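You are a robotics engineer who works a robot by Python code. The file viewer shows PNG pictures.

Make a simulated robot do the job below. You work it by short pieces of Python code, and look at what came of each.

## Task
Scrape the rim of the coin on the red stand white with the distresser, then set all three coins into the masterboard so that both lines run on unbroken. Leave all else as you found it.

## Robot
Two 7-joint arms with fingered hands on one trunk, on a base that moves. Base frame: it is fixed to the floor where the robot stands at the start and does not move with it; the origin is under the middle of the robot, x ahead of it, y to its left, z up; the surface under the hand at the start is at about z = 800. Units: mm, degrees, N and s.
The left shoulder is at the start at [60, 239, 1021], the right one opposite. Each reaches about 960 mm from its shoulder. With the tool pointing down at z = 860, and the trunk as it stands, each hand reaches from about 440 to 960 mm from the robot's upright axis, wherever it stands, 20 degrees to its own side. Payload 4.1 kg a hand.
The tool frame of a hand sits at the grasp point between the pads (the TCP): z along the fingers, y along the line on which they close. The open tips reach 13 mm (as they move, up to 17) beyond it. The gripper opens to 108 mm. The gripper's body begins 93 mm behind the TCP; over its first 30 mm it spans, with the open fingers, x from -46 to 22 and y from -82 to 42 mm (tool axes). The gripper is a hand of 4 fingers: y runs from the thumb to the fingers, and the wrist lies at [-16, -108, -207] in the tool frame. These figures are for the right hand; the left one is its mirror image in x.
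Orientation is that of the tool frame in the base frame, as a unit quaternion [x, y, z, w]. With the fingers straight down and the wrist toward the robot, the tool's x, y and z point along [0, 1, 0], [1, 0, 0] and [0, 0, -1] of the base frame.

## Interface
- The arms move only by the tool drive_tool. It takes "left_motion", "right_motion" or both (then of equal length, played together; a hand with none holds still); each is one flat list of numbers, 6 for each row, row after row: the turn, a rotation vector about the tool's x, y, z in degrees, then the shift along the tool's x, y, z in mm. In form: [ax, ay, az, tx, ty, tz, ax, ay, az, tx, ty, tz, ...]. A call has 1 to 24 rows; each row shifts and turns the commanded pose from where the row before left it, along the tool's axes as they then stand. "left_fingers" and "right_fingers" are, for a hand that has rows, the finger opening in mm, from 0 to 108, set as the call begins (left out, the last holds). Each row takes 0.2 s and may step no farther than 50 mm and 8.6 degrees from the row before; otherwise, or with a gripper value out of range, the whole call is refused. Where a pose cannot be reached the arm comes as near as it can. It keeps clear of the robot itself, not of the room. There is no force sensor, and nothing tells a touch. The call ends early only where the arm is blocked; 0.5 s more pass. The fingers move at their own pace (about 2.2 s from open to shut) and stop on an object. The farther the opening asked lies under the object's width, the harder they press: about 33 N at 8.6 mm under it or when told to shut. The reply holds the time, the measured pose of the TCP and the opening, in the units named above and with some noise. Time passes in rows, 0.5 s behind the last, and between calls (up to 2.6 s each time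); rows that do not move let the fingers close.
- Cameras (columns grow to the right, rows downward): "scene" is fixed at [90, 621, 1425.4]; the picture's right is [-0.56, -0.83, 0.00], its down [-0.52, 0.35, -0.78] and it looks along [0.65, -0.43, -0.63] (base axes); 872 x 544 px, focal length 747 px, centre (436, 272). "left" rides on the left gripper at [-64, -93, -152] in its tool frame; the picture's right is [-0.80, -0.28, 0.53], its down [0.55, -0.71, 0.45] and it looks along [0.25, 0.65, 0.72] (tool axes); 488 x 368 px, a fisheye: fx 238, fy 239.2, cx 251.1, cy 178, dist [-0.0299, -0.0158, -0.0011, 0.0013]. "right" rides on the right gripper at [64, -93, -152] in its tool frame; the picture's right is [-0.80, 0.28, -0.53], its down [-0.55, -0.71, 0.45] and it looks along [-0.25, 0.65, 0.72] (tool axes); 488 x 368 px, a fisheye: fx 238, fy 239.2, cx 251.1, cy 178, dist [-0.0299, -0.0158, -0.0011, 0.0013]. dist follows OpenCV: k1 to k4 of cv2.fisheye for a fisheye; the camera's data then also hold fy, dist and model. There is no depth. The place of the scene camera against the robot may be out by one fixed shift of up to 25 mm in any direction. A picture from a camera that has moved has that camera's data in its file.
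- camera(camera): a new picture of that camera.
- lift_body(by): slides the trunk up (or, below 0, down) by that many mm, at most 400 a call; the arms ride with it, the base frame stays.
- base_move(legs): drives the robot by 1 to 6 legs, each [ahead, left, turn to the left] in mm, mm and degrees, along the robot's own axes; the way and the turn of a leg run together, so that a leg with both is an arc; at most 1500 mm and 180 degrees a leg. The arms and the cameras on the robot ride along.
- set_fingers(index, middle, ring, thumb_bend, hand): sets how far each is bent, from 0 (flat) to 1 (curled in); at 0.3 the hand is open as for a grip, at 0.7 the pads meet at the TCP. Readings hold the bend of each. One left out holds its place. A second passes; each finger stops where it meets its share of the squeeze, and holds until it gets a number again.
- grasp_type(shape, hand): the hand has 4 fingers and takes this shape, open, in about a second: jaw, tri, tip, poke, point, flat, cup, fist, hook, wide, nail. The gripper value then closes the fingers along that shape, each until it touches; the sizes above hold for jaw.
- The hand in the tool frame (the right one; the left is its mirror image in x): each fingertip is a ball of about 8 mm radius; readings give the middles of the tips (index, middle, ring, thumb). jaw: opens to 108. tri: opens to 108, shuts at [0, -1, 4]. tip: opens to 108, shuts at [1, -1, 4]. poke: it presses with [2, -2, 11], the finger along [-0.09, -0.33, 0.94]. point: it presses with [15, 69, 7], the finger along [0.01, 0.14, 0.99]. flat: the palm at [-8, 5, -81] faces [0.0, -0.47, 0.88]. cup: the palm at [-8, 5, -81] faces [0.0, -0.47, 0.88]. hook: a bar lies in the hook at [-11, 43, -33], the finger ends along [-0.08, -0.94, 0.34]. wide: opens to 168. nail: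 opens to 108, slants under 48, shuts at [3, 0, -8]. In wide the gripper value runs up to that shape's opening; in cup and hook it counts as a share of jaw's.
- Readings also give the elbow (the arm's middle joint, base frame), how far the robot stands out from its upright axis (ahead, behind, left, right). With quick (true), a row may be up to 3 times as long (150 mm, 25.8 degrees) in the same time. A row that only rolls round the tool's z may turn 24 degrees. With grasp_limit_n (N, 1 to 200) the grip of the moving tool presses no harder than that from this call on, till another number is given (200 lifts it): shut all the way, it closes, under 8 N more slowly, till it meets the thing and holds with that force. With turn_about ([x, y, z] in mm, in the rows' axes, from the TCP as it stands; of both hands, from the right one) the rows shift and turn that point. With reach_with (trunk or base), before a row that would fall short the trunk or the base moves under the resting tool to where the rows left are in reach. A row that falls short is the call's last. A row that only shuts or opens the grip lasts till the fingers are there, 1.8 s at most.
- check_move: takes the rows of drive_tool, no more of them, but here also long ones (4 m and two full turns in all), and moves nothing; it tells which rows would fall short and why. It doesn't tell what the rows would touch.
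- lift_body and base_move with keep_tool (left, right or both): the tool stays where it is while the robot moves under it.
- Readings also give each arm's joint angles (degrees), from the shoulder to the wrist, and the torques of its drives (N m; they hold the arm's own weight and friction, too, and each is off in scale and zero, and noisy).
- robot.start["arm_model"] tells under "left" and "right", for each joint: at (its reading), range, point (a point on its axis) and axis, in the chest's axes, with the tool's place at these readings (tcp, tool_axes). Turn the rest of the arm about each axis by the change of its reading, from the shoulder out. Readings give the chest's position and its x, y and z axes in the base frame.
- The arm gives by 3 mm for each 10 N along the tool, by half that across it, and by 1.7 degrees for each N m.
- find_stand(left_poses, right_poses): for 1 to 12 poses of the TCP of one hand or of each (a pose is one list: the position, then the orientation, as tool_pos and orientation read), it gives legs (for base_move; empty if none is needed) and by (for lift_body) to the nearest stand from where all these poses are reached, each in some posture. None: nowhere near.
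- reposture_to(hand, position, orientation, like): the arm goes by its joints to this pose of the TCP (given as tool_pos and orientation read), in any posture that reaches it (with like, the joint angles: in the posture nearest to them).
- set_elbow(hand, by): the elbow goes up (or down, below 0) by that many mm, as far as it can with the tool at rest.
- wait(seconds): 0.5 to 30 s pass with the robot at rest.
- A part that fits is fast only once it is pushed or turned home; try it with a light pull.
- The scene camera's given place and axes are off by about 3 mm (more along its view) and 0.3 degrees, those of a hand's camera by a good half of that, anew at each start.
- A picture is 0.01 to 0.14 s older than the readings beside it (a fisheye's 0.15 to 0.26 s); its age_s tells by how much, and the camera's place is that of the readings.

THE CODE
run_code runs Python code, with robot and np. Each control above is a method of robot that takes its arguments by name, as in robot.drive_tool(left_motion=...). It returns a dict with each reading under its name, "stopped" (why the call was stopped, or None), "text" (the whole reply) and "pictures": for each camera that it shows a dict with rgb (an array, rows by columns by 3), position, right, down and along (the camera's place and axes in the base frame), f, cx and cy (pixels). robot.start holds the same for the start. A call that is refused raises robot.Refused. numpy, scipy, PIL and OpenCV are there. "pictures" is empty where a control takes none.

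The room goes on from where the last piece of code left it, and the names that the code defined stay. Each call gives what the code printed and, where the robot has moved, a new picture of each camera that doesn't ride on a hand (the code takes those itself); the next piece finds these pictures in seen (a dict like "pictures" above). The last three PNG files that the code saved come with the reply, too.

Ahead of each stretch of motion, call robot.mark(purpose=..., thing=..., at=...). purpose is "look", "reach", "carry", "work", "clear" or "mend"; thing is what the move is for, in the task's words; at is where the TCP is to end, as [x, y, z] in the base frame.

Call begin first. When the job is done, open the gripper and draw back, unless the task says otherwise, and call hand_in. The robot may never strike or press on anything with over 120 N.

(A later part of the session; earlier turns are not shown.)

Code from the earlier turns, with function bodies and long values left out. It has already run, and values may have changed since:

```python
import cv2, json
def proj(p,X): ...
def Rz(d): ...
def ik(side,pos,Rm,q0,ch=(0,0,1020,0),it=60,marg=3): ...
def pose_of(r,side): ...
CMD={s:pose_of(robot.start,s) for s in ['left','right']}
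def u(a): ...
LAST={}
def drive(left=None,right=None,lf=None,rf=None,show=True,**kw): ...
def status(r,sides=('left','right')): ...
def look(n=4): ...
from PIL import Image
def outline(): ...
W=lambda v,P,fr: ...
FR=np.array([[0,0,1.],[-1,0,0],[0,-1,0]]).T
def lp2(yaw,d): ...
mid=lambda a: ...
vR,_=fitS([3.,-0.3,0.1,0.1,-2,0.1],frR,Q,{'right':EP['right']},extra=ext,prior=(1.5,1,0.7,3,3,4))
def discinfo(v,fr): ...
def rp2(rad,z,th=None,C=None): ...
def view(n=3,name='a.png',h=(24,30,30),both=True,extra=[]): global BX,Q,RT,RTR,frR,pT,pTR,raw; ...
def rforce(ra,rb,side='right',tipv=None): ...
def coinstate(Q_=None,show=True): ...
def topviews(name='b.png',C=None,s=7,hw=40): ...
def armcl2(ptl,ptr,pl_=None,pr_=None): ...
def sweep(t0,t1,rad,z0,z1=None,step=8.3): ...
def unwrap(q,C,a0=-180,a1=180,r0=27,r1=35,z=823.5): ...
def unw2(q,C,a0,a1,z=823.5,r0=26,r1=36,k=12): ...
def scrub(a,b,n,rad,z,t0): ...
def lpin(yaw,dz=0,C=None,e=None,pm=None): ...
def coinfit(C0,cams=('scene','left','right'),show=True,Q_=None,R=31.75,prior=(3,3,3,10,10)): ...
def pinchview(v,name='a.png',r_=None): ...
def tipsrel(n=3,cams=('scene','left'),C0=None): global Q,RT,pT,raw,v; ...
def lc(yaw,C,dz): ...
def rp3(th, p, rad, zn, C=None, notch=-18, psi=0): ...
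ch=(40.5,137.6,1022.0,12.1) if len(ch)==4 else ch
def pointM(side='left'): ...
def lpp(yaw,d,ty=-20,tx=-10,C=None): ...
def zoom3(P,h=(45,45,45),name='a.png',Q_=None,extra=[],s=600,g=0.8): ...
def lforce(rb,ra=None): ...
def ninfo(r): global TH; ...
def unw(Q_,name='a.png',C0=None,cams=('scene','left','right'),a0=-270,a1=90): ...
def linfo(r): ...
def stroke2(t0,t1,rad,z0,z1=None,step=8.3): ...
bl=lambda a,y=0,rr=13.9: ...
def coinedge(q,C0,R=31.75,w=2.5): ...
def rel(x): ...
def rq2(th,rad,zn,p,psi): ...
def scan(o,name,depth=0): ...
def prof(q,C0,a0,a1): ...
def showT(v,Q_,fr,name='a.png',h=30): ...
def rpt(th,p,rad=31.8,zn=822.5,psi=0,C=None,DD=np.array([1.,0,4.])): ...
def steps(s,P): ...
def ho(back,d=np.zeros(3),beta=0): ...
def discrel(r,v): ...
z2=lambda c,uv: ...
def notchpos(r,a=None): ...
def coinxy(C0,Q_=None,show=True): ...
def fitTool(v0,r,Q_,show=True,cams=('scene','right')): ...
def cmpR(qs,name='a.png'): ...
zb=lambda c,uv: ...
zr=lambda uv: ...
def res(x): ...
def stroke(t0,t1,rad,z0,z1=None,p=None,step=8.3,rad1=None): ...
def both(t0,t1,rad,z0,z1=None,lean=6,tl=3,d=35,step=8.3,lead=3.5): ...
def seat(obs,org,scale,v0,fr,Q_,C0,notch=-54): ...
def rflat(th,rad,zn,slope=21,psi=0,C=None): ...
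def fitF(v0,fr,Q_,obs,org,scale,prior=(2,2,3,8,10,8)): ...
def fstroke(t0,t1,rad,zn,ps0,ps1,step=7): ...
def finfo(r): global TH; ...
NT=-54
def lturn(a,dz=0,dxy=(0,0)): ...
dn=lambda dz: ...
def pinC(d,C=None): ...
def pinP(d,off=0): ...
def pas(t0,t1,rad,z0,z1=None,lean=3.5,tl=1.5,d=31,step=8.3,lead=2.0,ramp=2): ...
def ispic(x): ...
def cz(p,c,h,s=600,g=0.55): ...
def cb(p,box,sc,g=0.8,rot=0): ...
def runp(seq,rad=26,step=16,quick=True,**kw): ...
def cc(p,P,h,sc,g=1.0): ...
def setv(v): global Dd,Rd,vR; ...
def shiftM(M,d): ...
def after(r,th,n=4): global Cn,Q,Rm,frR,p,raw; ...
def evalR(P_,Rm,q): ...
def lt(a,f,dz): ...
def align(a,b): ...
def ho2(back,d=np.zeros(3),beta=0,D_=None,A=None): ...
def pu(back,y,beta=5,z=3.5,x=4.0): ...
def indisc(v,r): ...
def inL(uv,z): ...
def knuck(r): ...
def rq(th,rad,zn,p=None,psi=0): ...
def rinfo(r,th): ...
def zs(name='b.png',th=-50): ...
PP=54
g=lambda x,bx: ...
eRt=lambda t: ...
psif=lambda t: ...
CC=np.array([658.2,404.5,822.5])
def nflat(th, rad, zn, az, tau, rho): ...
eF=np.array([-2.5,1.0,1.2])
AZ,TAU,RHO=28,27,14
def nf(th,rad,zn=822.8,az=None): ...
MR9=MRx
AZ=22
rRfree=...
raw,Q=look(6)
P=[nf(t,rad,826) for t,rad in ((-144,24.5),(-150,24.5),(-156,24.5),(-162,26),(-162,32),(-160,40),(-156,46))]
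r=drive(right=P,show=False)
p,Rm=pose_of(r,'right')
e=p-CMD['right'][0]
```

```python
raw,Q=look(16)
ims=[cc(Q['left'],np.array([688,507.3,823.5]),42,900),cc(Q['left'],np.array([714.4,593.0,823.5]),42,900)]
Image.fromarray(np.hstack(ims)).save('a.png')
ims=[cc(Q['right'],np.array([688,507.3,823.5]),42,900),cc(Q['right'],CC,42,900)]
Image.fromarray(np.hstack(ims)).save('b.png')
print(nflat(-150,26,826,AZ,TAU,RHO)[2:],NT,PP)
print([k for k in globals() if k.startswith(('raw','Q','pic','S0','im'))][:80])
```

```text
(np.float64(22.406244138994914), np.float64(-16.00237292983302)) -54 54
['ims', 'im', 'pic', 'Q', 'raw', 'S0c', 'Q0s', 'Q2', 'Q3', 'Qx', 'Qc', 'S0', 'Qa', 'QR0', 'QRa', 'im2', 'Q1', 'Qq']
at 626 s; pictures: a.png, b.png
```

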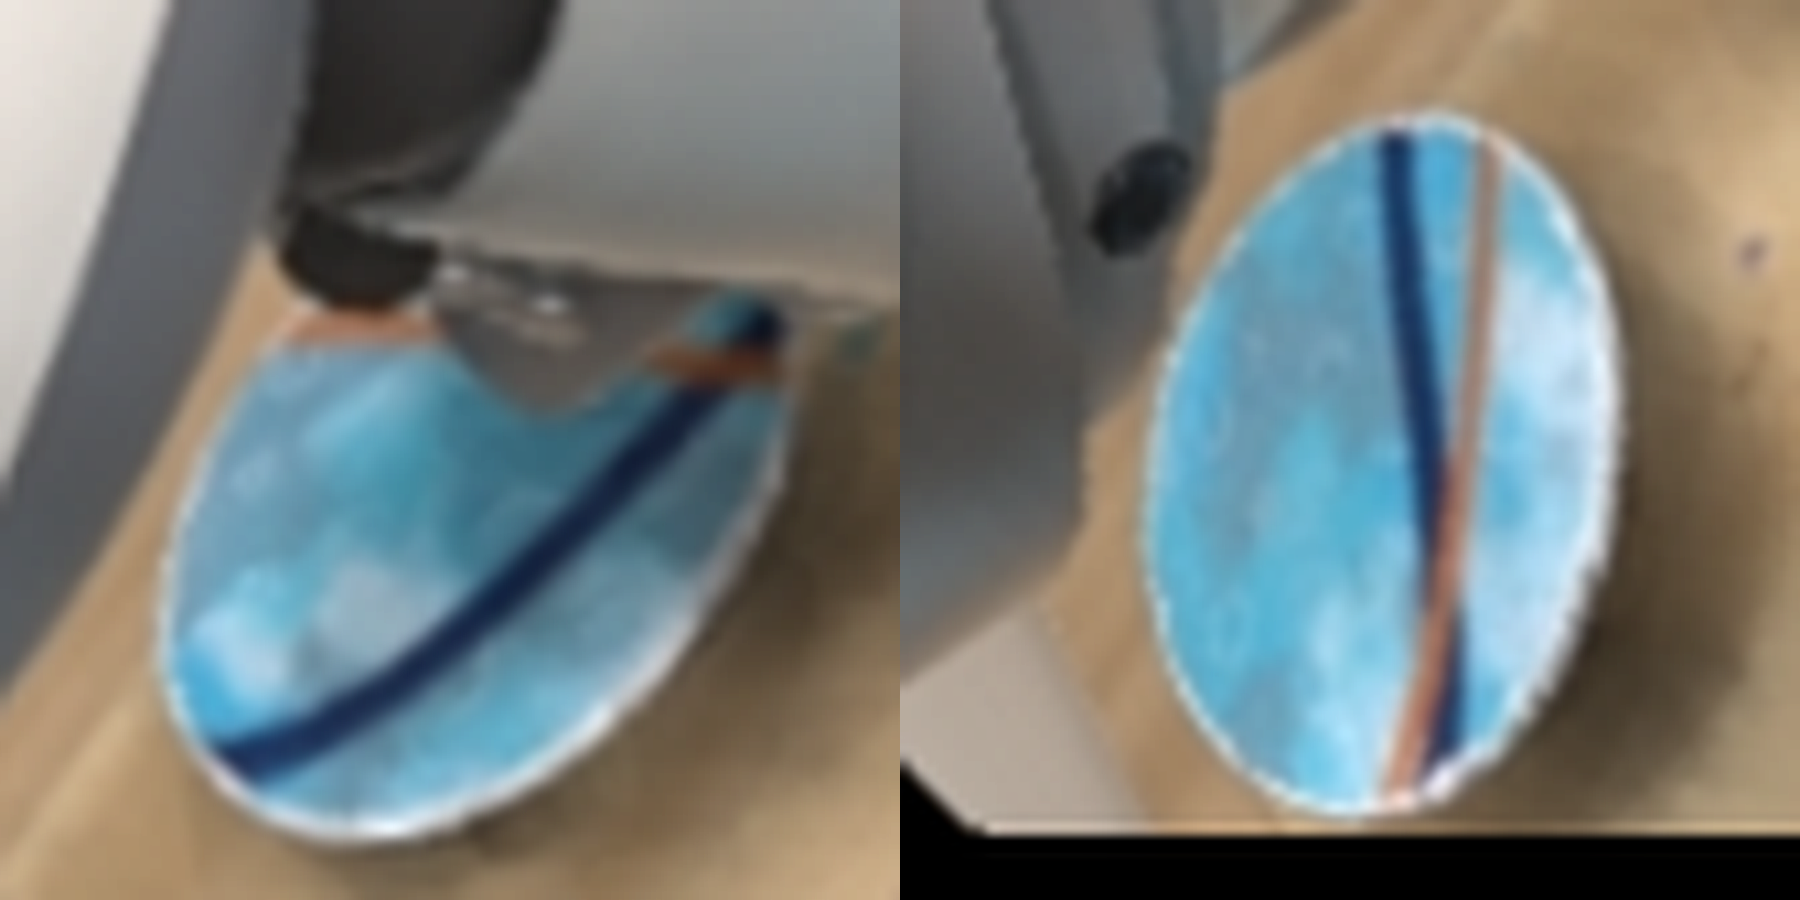

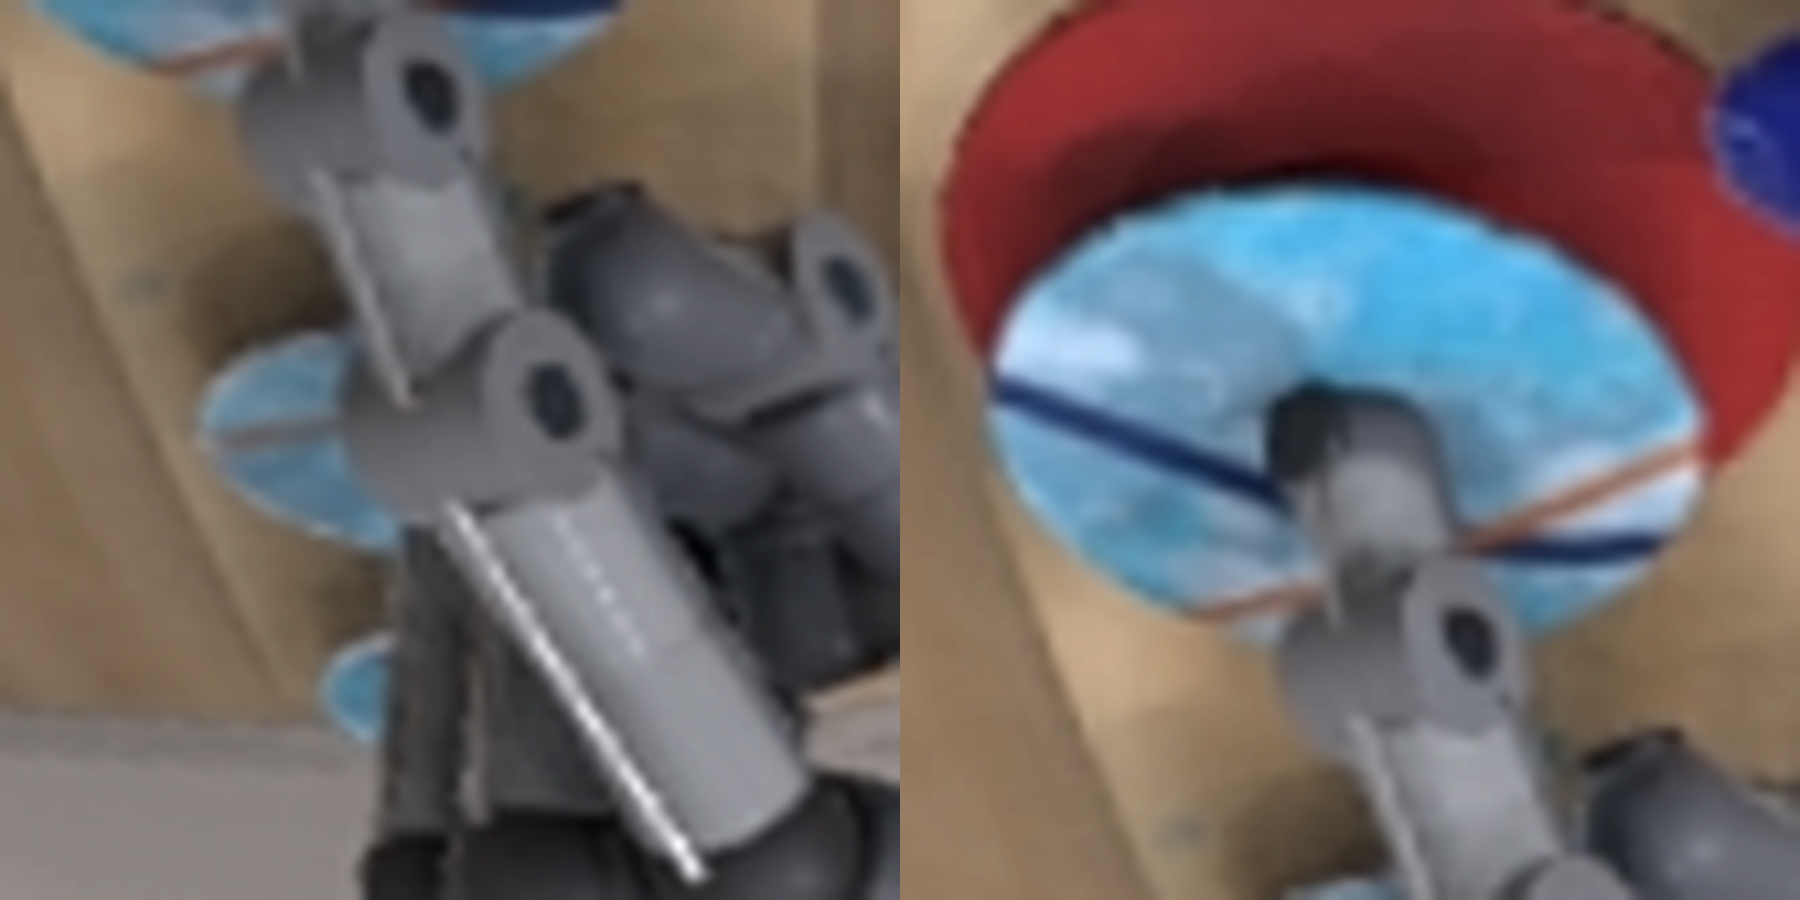

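```python
print(FR)
p,Rm=pose_of(LAST['r'],'right'); frR=(p,Rm@FR)
ctr=W(vR,np.array([[-8,0,0.]]),frR)[0]
org={c:proj(Q[c],ctr)[0].astype(int)-30 for c in Q}; print(org)
zoom3(ctr,(30,30,30),name='a.png',g=0.6,Q_=Q)
```

```text
[[ 0. -1.  0.]
 [ 0.  0. -1.]
 [ 1.  0.  0.]]
{'scene': array([342, 340]), 'left': array([274,  89]), 'right': array([207, 201])}
at 626 s; pictures: a.png
```

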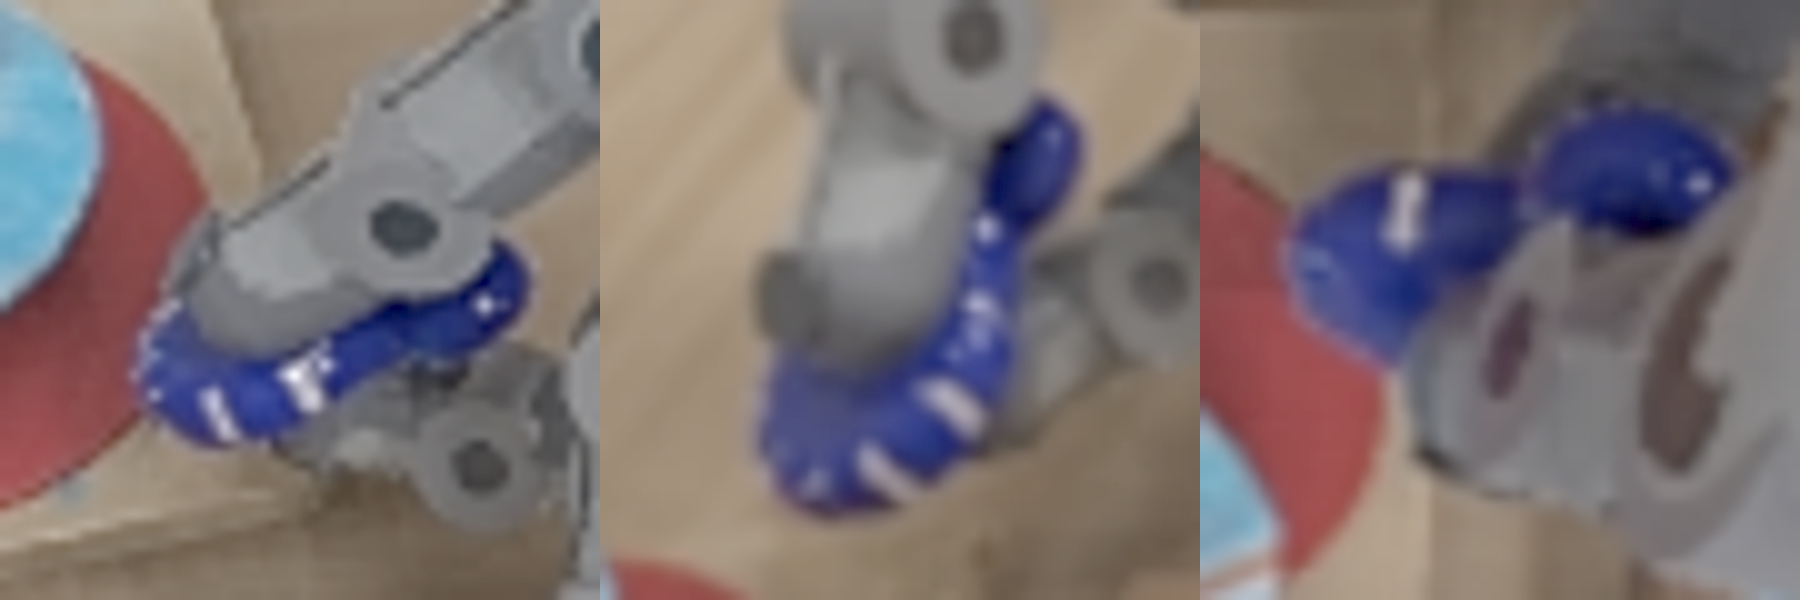

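```python
def allpics():
    out=[]
    def rec(name,o,d):
        if isinstance(o,dict):
            if 'rgb' in o and 'position' in o: out.append((name,o)); return
            if d<3:
                for k,v in list(o.items())[:40]: rec(name+'.'+str(k),v,d+1)
        elif isinstance(o,(list,tuple)) and d<2 and len(o)<30:
            for i,v in enumerate(o): rec(name+'[%d]'%i,v,d+1)
    for k,v in list(globals().items()):
        if not k.startswith('_'): rec(k,v,0)
    rec('start',robot.start,0)
    return out
AP=allpics(); print(len(AP))
seenid=set(); L=[]
for n,pc in AP:
    key=(tuple(np.round(pc['position'],0)),int(pc['rgb'][::40,::40].astype(int).sum()))
    if key in seenid: continue
    seenid.add(key)
    a=pc['rgb'].astype(int); m=((a[...,2]>a[...,0]+45)&(a[...,2]>a[...,1]+45)&(abs(a[...,0]-a[...,1])<22)).astype(np.uint8)
    k,lab,st,cen=cv2.connectedComponentsWithStats(m)
    if k>1:
        j=1+st[1:,4].argmax(); L.append((n,pc,cen[j],st[j,4]))
print([(n,int(s)) for n,_,_,s in L])
```

```text
167
[('seen.scene', 89), ('P0.scene', 576), ('P0.left', 172), ('P0.right', 332), ('sc', 69), ('Sc', 576), ('S1', 566), ('pn', 329), ('VIEWS.L1[1]', 330), ('VIEWS.L2[1]', 875), ('VIEWS.L3[1]', 931), ('VIEWS.R1[1]', 452), ('VIEWS.R2[1]', 404), ('FE.spot4.pic', 566), ('CAL.cams.S', 576), ('CAL.cams.L0', 172), ('CAL.cams.R0', 332), ('CAL.cams.L1', 330), ('CAL.cams.L2', 875), ('CAL.cams.L3', 931), ('CAL.cams.R1', 452), ('CAL.cams.R2', 404), ('Q.scene', 89), ('Q.left', 167), ('Q.right', 125), ('raw.scene', 89), ('raw.left', 167), ('raw.right', 125), ('S2', 605), ('S2c', 605), ('qL', 812), ('qR', 250), ('st.scene', 573), ('st.right', 333), ('st.left', 167), ('FT[0][0]', 191), ('FT[3][0]', 400), ('FT[7][0]', 91), ('FT[10][0]', 58), ('FT[15][0]', 22), ('qS', 551), ('OB[0][0]',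 252), ('OB[1][0]', 36), ('OB[2][0]', 224), ('rr_.pictures.left', 619), ('ext[0][0]', 56), ('ext[4][0]', 101), ('ext[6][0]', 94), ('Q0s.scene', 53), ('Q0s.left', 74), ('Q0s.right', 114), ('Q2.scene', 7), ('Q2.right', 78), ('Q3.right', 62), ('Qc.scene', 221), ('Qc.left', 2221), ('Qc.right', 319), ('S0', 573), ('Qa.scene', 9), ('Qa.left', 207), ('Qa.right', 93), ('extra[7][0]', 128), ('QRa', 124), ('Q1.right', 54)]
at 626 s; pictures: none, as the robot has not moved
```

```python
names=['P0.scene','VIEWS.L2[1]','VIEWS.L3[1]','VIEWS.R1[1]','VIEWS.R2[1]','qL','qR','rr_.pictures.left','Qc.left','Qc.right','Qa.left','FT[3][0]']
D_={n:pc for n,pc,_,_ in L}
ims=[]
for n in names:
    pc=D_[n]; uv=proj(pc,np.array([553,331,804.]))[0]
    im=Image.fromarray(pc['rgb']).resize((460,int(460*pc['rgb'].shape[0]/pc['rgb'].shape[1])))
    a=np.zeros((350,460,3),np.uint8); b=np.array(im); a[:b.shape[0]]=b[:350]
    cv2.putText(a,n,(5,20),0,0.6,(255,255,0),2); ims.append(a)
Image.fromarray(np.vstack([np.hstack(ims[i:i+4]) for i in (0,4,8)])).save('a.png')
```

```text
at 626 s; pictures: a.png
```

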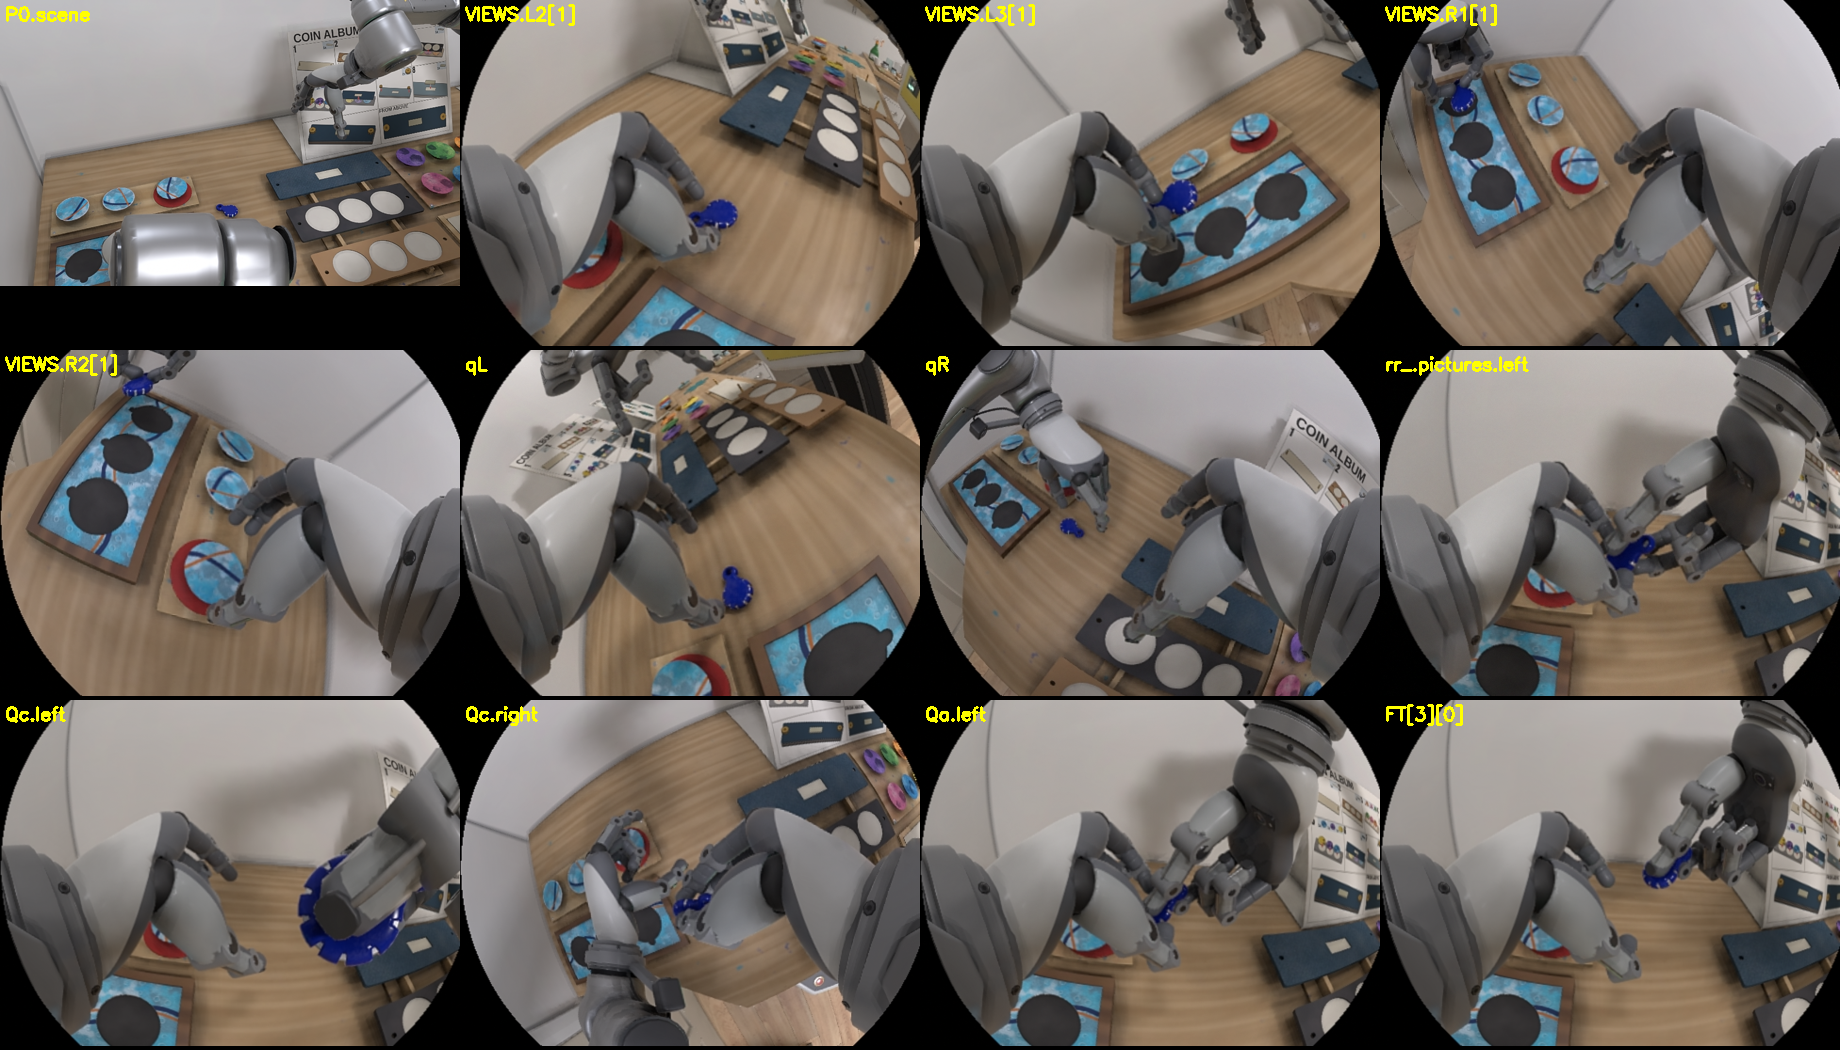

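```python
a=cb(D_['Qc.left'],(305,150,455,300),7,g=0.6)
b=cb(D_['VIEWS.L3[1]'],(240,175,305,240),16,g=0.6)[:1050,:800]
b2=np.zeros((1050,800,3),np.uint8); b2[:b.shape[0],:b.shape[1]]=b
Image.fromarray(np.hstack([a,b2])).save('a.png')
Image.fromarray(np.hstack([cb(D_['VIEWS.L2[1]'],(238,195,303,260),14,g=0.6),cb(D_['qL'],(260,222,325,287),14,g=0.6)])).save('b.png')
```

```text
at 626 s; pictures: a.png, b.png
```

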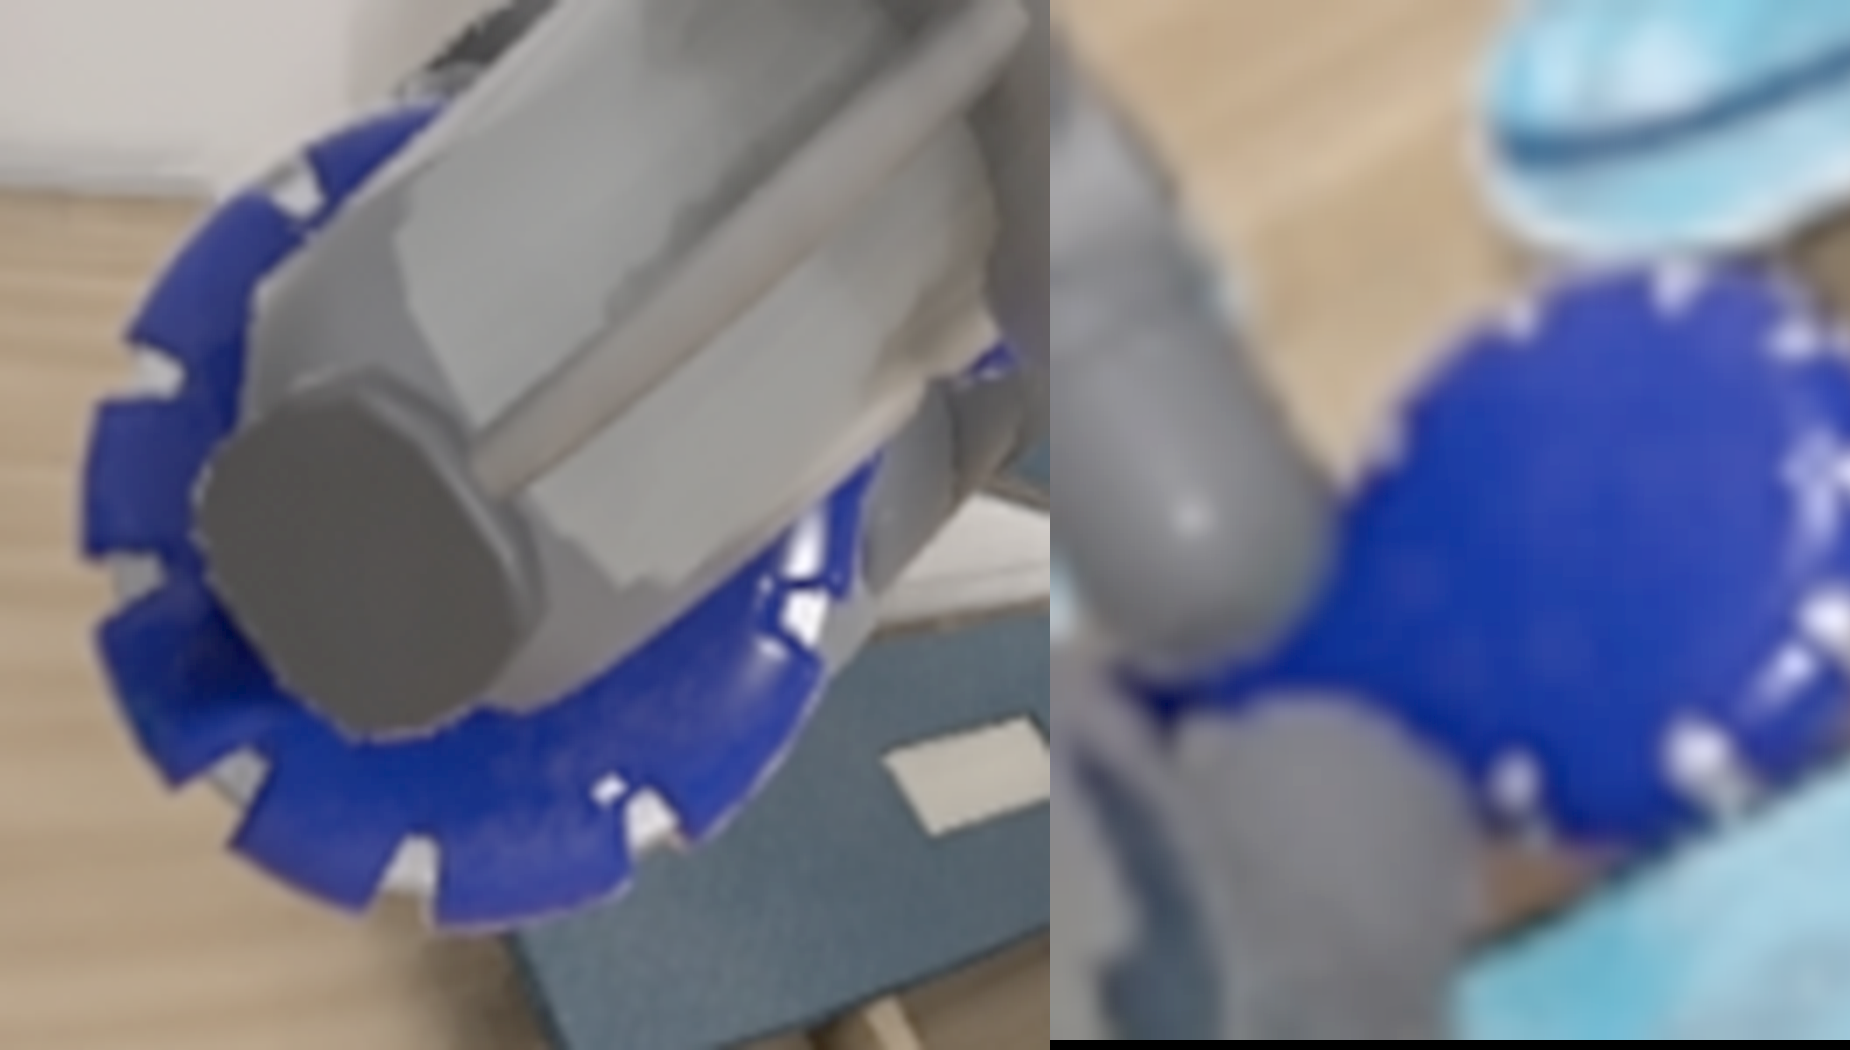

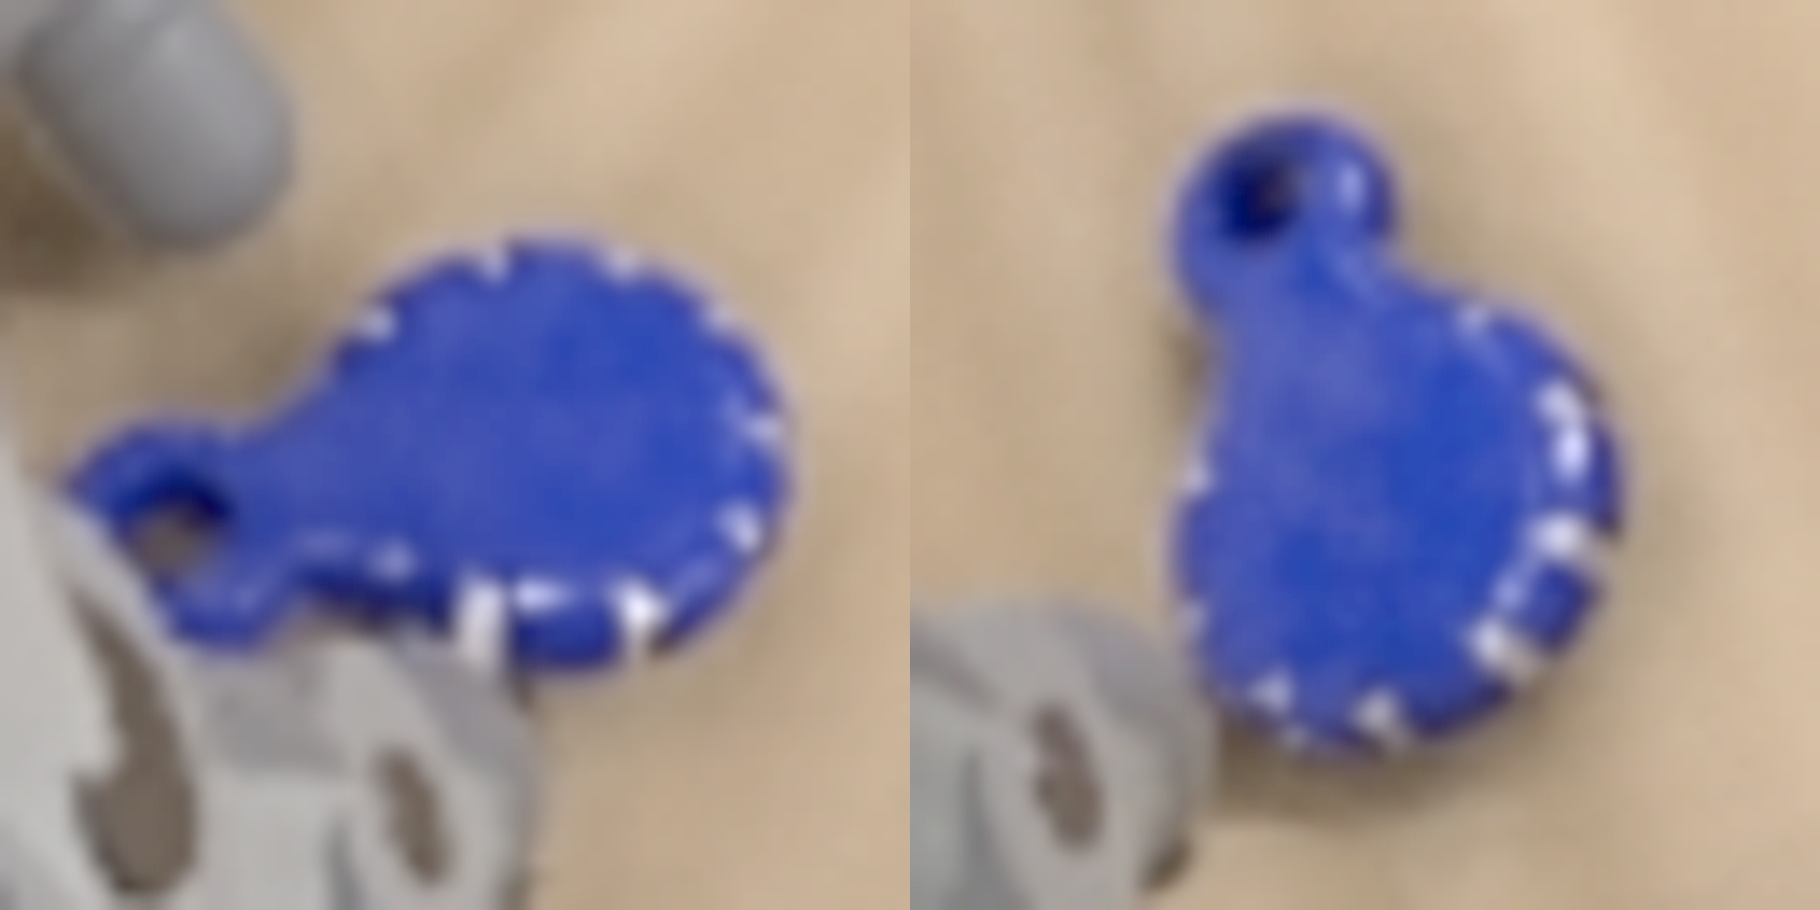

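```python
RC=np.array([-24.7,0,0.])
obs={'scene':[(bl(126,0),(307,390)),(bl(90,0),(220,413)),(RC,(470,298))],
     'left':[(bl(126,0),(352,404)),(bl(90,0),(286,475))],
     'right':[(bl(-126,0),(208,205)),(RC,(432,178))]}
v15=fitF(vR,frR,Q,obs,org,{'scene':10,'left':10,'right':10})
ex=[(W(v15,np.array([bl(a,y) for a in (126,90,54,18,-18,-54,-90,-126) for y in (-2.5,0,2.5)]),frR),(255,0,0)),(W(v15,outline(),frR),(0,255,0))]
zoom3(ctr,(30,30,30),extra=ex,name='a.png',g=0.6,Q_=Q)
print(W(v15,np.array([[0,0,0],[15,0,0],[-24.7,0,0.]]),frR),W(vR,np.array([[0,0,0],[15,0,0],[-24.7,0,0.]]),frR))
```

```text
[10.4 -5.3  4.1 -5.7 -5.9  1.4  0.3 -0.7 -5.4  6.3  0.5 -0.2] [1.1 1.4 1.  4.2 1.7 3.6] rms 1.4
[[601.6 379.5 830. ]
 [611.3 389.6 824.7]
 [585.7 362.8 838.7]] [[603.5 379.9 832.9]
 [614.3 388.6 827.2]
 [585.6 365.6 842.2]]
at 626 s; pictures: a.png
```

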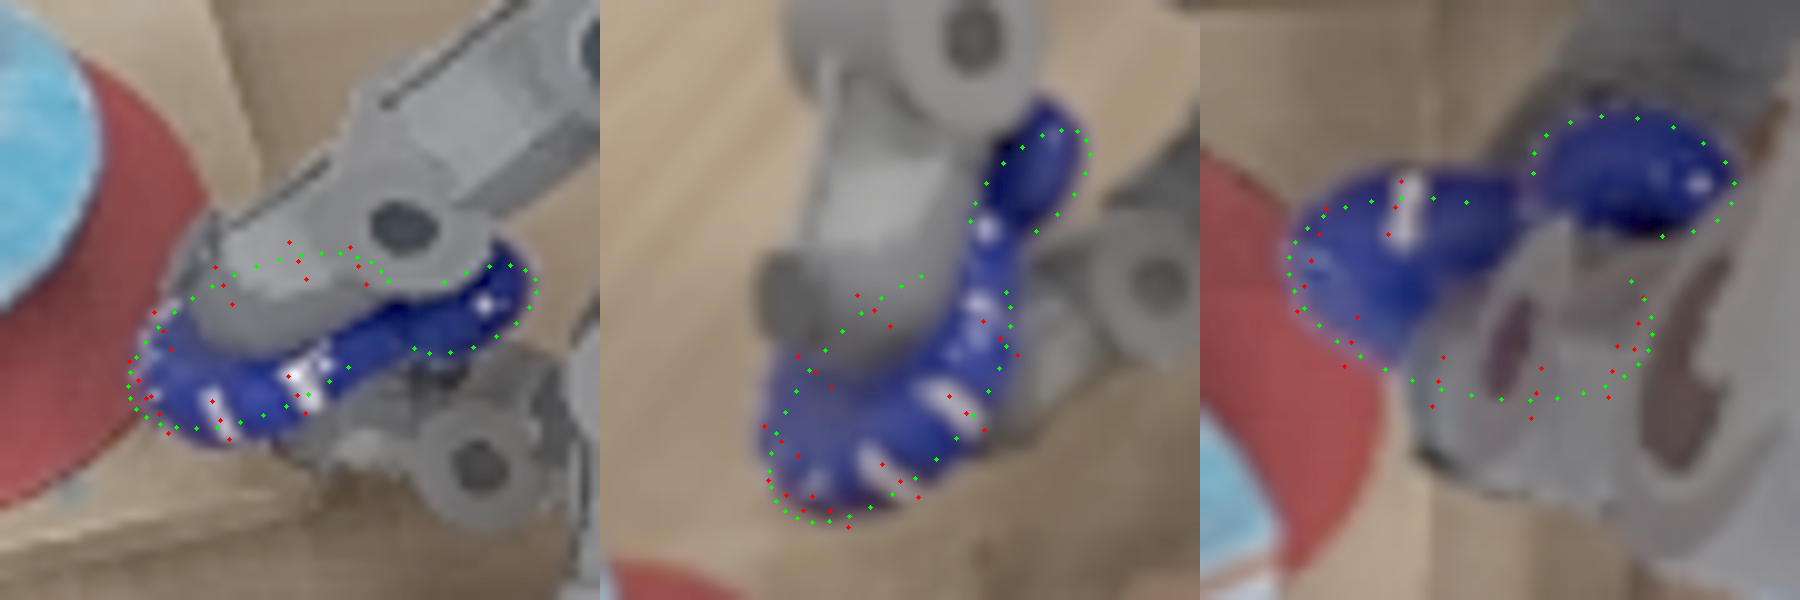

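```python
setv(v15); eF=np.array([-2.3,0.5,2.0])
r=LAST['r']; PLp=pose_of(r,'left'); q=np.array(r['right_joint angles'],float)
_,_,ptl=ik('left',*PLp,np.array(r['left_joint angles'],float),ch)
def nb(th,rad,zn=823.0,th0=-154): return nf(th,rad,zn,az=AZ+th0-th)
for th in (-205,-190,-175,-160,-145,-130,-115,-100):
    P_,Rm=nb(th,31.8); q,s=evalR(P_+eF,Rm,q); A=P_+eF+MR9[1][:,:3]@Rm.T; rr=MR9[1][:,3]
    dc=np.hypot(np.maximum(np.linalg.norm(A[:,:2]-CC[:2],axis=1)-31.8,0),np.maximum(abs(A[:,2]-822.5)-1,0))-rr
    print(th,(P_+eF).round(1),np.round(nflat(th,31.8,823,AZ-154-th,TAU,RHO)[2:]),s,'coin',dc.min().round(1),MR9[0][dc.argmin()])
```

```text
-205 [605.1 421.4 828.7] [ 23. -74.] e 0 m 49 hh 22.8 index thumb env -5.8 frame card 143 wall 413 arms 330 coin 14.2 index
-190 [601.4 409.9 829.8] [ 23. -59.] e 0 m 51 hh 28.8 index thumb env -3.6 frame card 143 wall 425 arms 341 coin 15.4 index
-175 [600.9 397.6 830.6] [ 23. -43.] e 0 m 53 hh 31.4 index thumb env 2.9 frame card 140 wall 437 arms 354 coin 16.3 index
-160 [603.6 385.5 831. ] [ 23. -27.] e 0 m 52 hh 32.8 index thumb env 7.6 plank card 136 wall 447 arms 365 coin 16.6 thumb
-145 [609.4 374.3 830.9] [ 23. -11.] e 0 m 51 hh 33.3 index thumb env 7.5 plank card 131 wall 456 arms 375 coin 16.2 thumb
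-130 [617.8 365.2 830.4] [23.  5.] e 0 m 51 hh 32.8 index thumb env 8.3 table card 124 wall 463 arms 383 coin 15.4 thumb
-115 [628.1 358.6 829.6] [23. 21.] e 0 m 52 hh 32.2 index thumb env 7.4 table card 117 wall 466 arms 387 coin 14.4 thumb
-100 [639.6 354.9 828.5] [23. 35.] e 0 m 53 hh 31.6 index thumb env 6.3 table card 110 wall 466 arms 389 coin 13.1 thumb
at 626 s; pictures: none, as the robot has not moved
```

```python
robot.mark(purpose="work",thing="scrape the rim of the coin on the red stand with the distresser",at=[float(x) for x in nb(-168,29)[0].round()])
P=[nb(-160,38),nb(-166,32),nb(-170,29.3),nb(-170,28.8)]
for k in range(5):
    ts=(-146,-122,-98,-98) if k%2==0 else (-122,-146,-170,-170)
    P+=[nb(t,28.8) for t in ts]
print(len(P),steps('right',P))
r=drive(right=P,show=False)
status(r,['right'])
p,Rm=pose_of(r,'right'); e=p-CMD['right'][0]-eF; print(e, e@u(-98), e@u(-8))
after(r,-98,8)
unw(Q,'c.png')
```

```text
24 (np.float64(2.0), np.float64(18.7))
t 631.6 stopped None chest [37.3, 136.1, 1019.7]
right [642.9 355.6 828.8] err [-1.  -1.6  2.5] rot [ 0.  -0.  -0.1] w 1.0 tips [[3.2, 3.6, 3.4], [-9.0, -2.6, -63.1], [-26.4, -4.3, -70.1], [-0.1, -12.9, 2.8]] bend [0.71, 1.0, 1.0, 0.67] 
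   q [97.4, 36.1, -91.9, 90.3, -87.9, 47.5, 49.1] tau [32.24, 4.52, 7.34, -1.49, 0.44, -1.49, -0.06]
[ 1.3 -2.1  0.5] 1.8670104293221341 1.5822181459578466
th -98 err rad 2.4 tan 2.8 z 1.2 notch r 48.7 th -78 z 821.7 wrist [0.44, -1.49, -0.06] tips [[3.2, 3.6, 3.4], [-0.1, -12.9, 2.8]]
scene [658.6 404.7] {'navy': [-30.0, -17.2, 5.9, 63.4, 131.6], 'orange': [4.9, 41.3, 158.8]}
left [660.5 403.7] {'navy': [-44.2, 72.8, 131.1], 'orange': [46.5, 158.0]}
right [660.6 402.4] {'navy': [-135.2, -101.1, -30.8, 75.8, 98.4, 130.9], 'orange': [-133.2, -100.1, 42.6]}
[660.5 403.7 822.5]
at 632 s; pictures: scene, a.png, b.png, c.png
```

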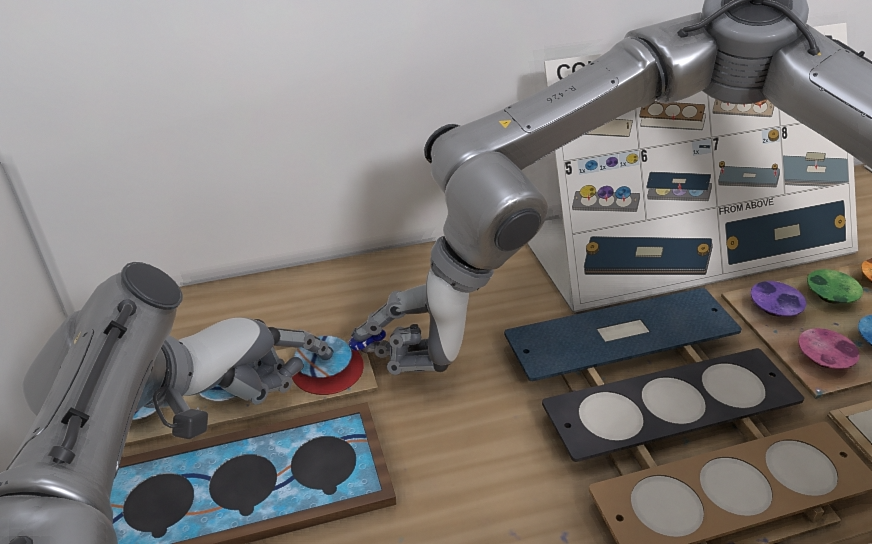

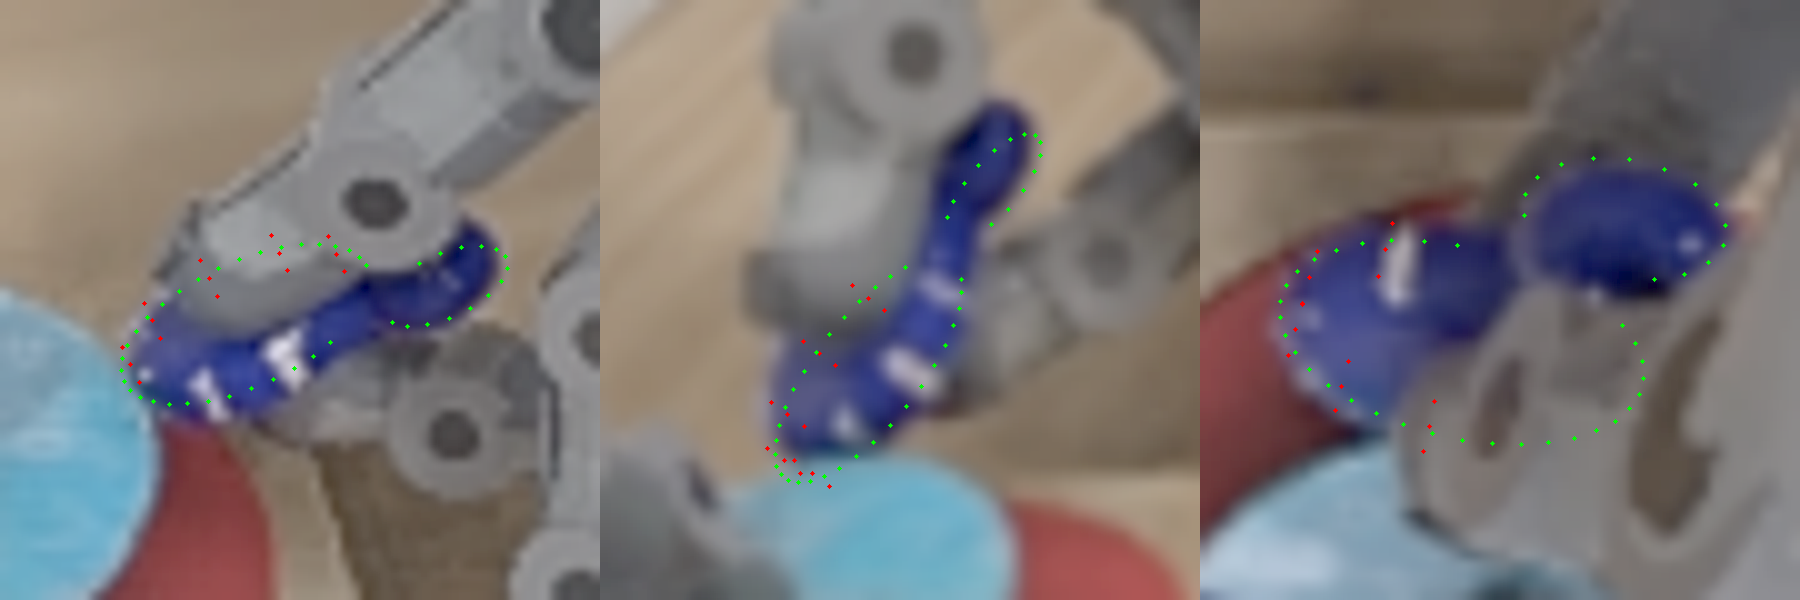

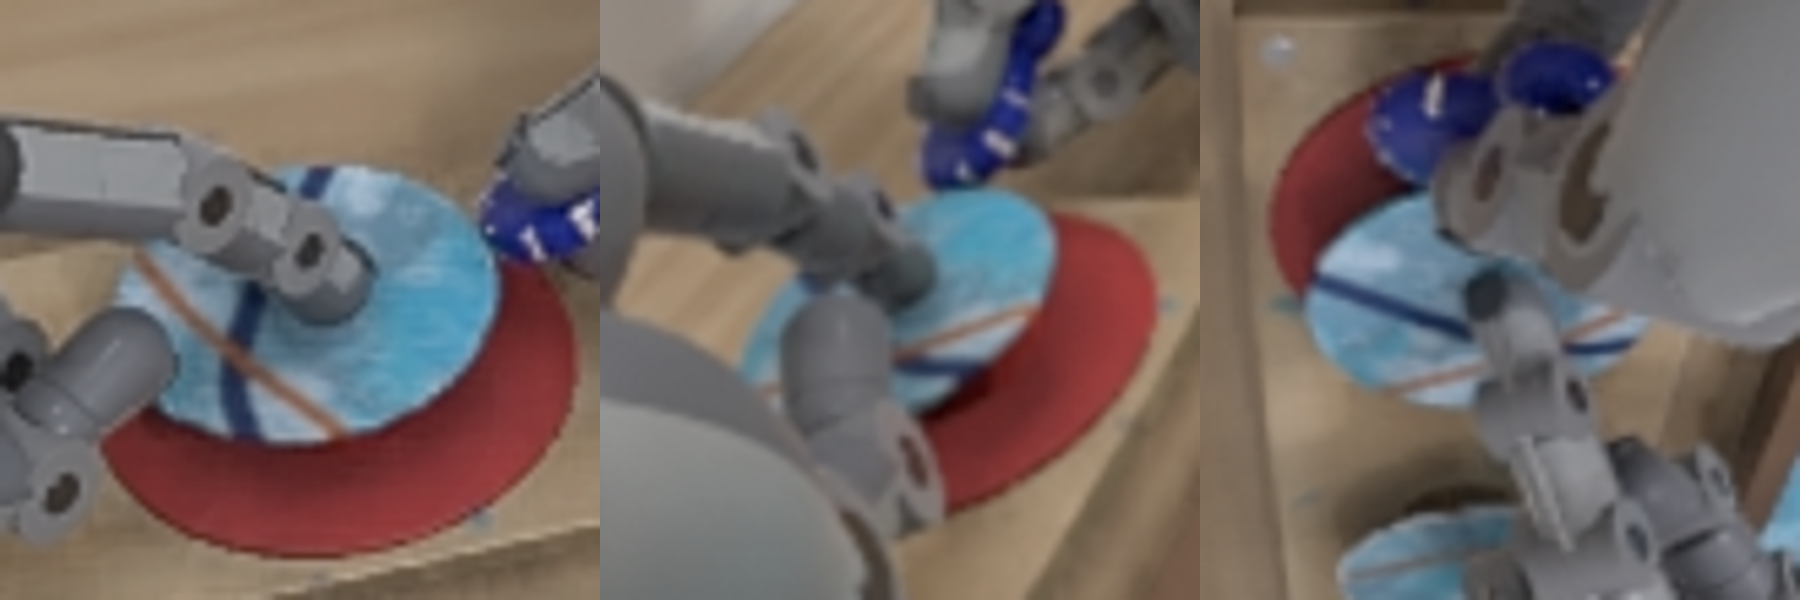

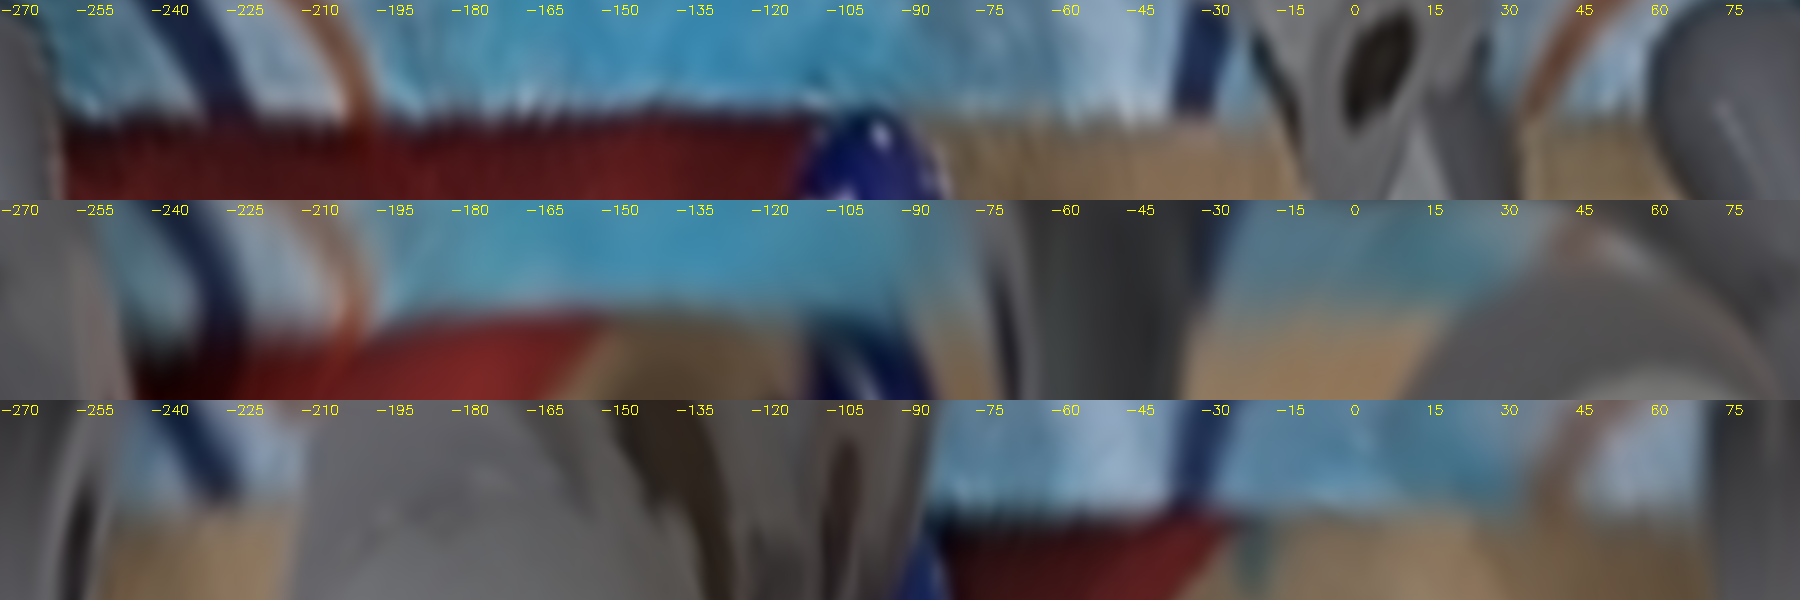

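```python
Qold=D_['Q.scene']
raw,Q=look(16)
def crp(pc,box,sc,k=Image.LANCZOS):
    im=Image.fromarray(pc['rgb']).crop(box); return np.array(im.resize((im.width*sc,im.height*sc),k))
box=(318,335,362,385)
Image.fromarray(np.hstack([crp(Qold,box,20,Image.NEAREST),crp(Q['scene'],box,20,Image.NEAREST)])).save('a.png')
st=D_['P0.scene']
Image.fromarray(np.hstack([crp(st,(195,350,255,405),15,Image.NEAREST),crp(st,(298,332,358,387),15,Image.NEAREST)])).save('b.png')
```

```text
at 632 s; pictures: a.png, b.png
```

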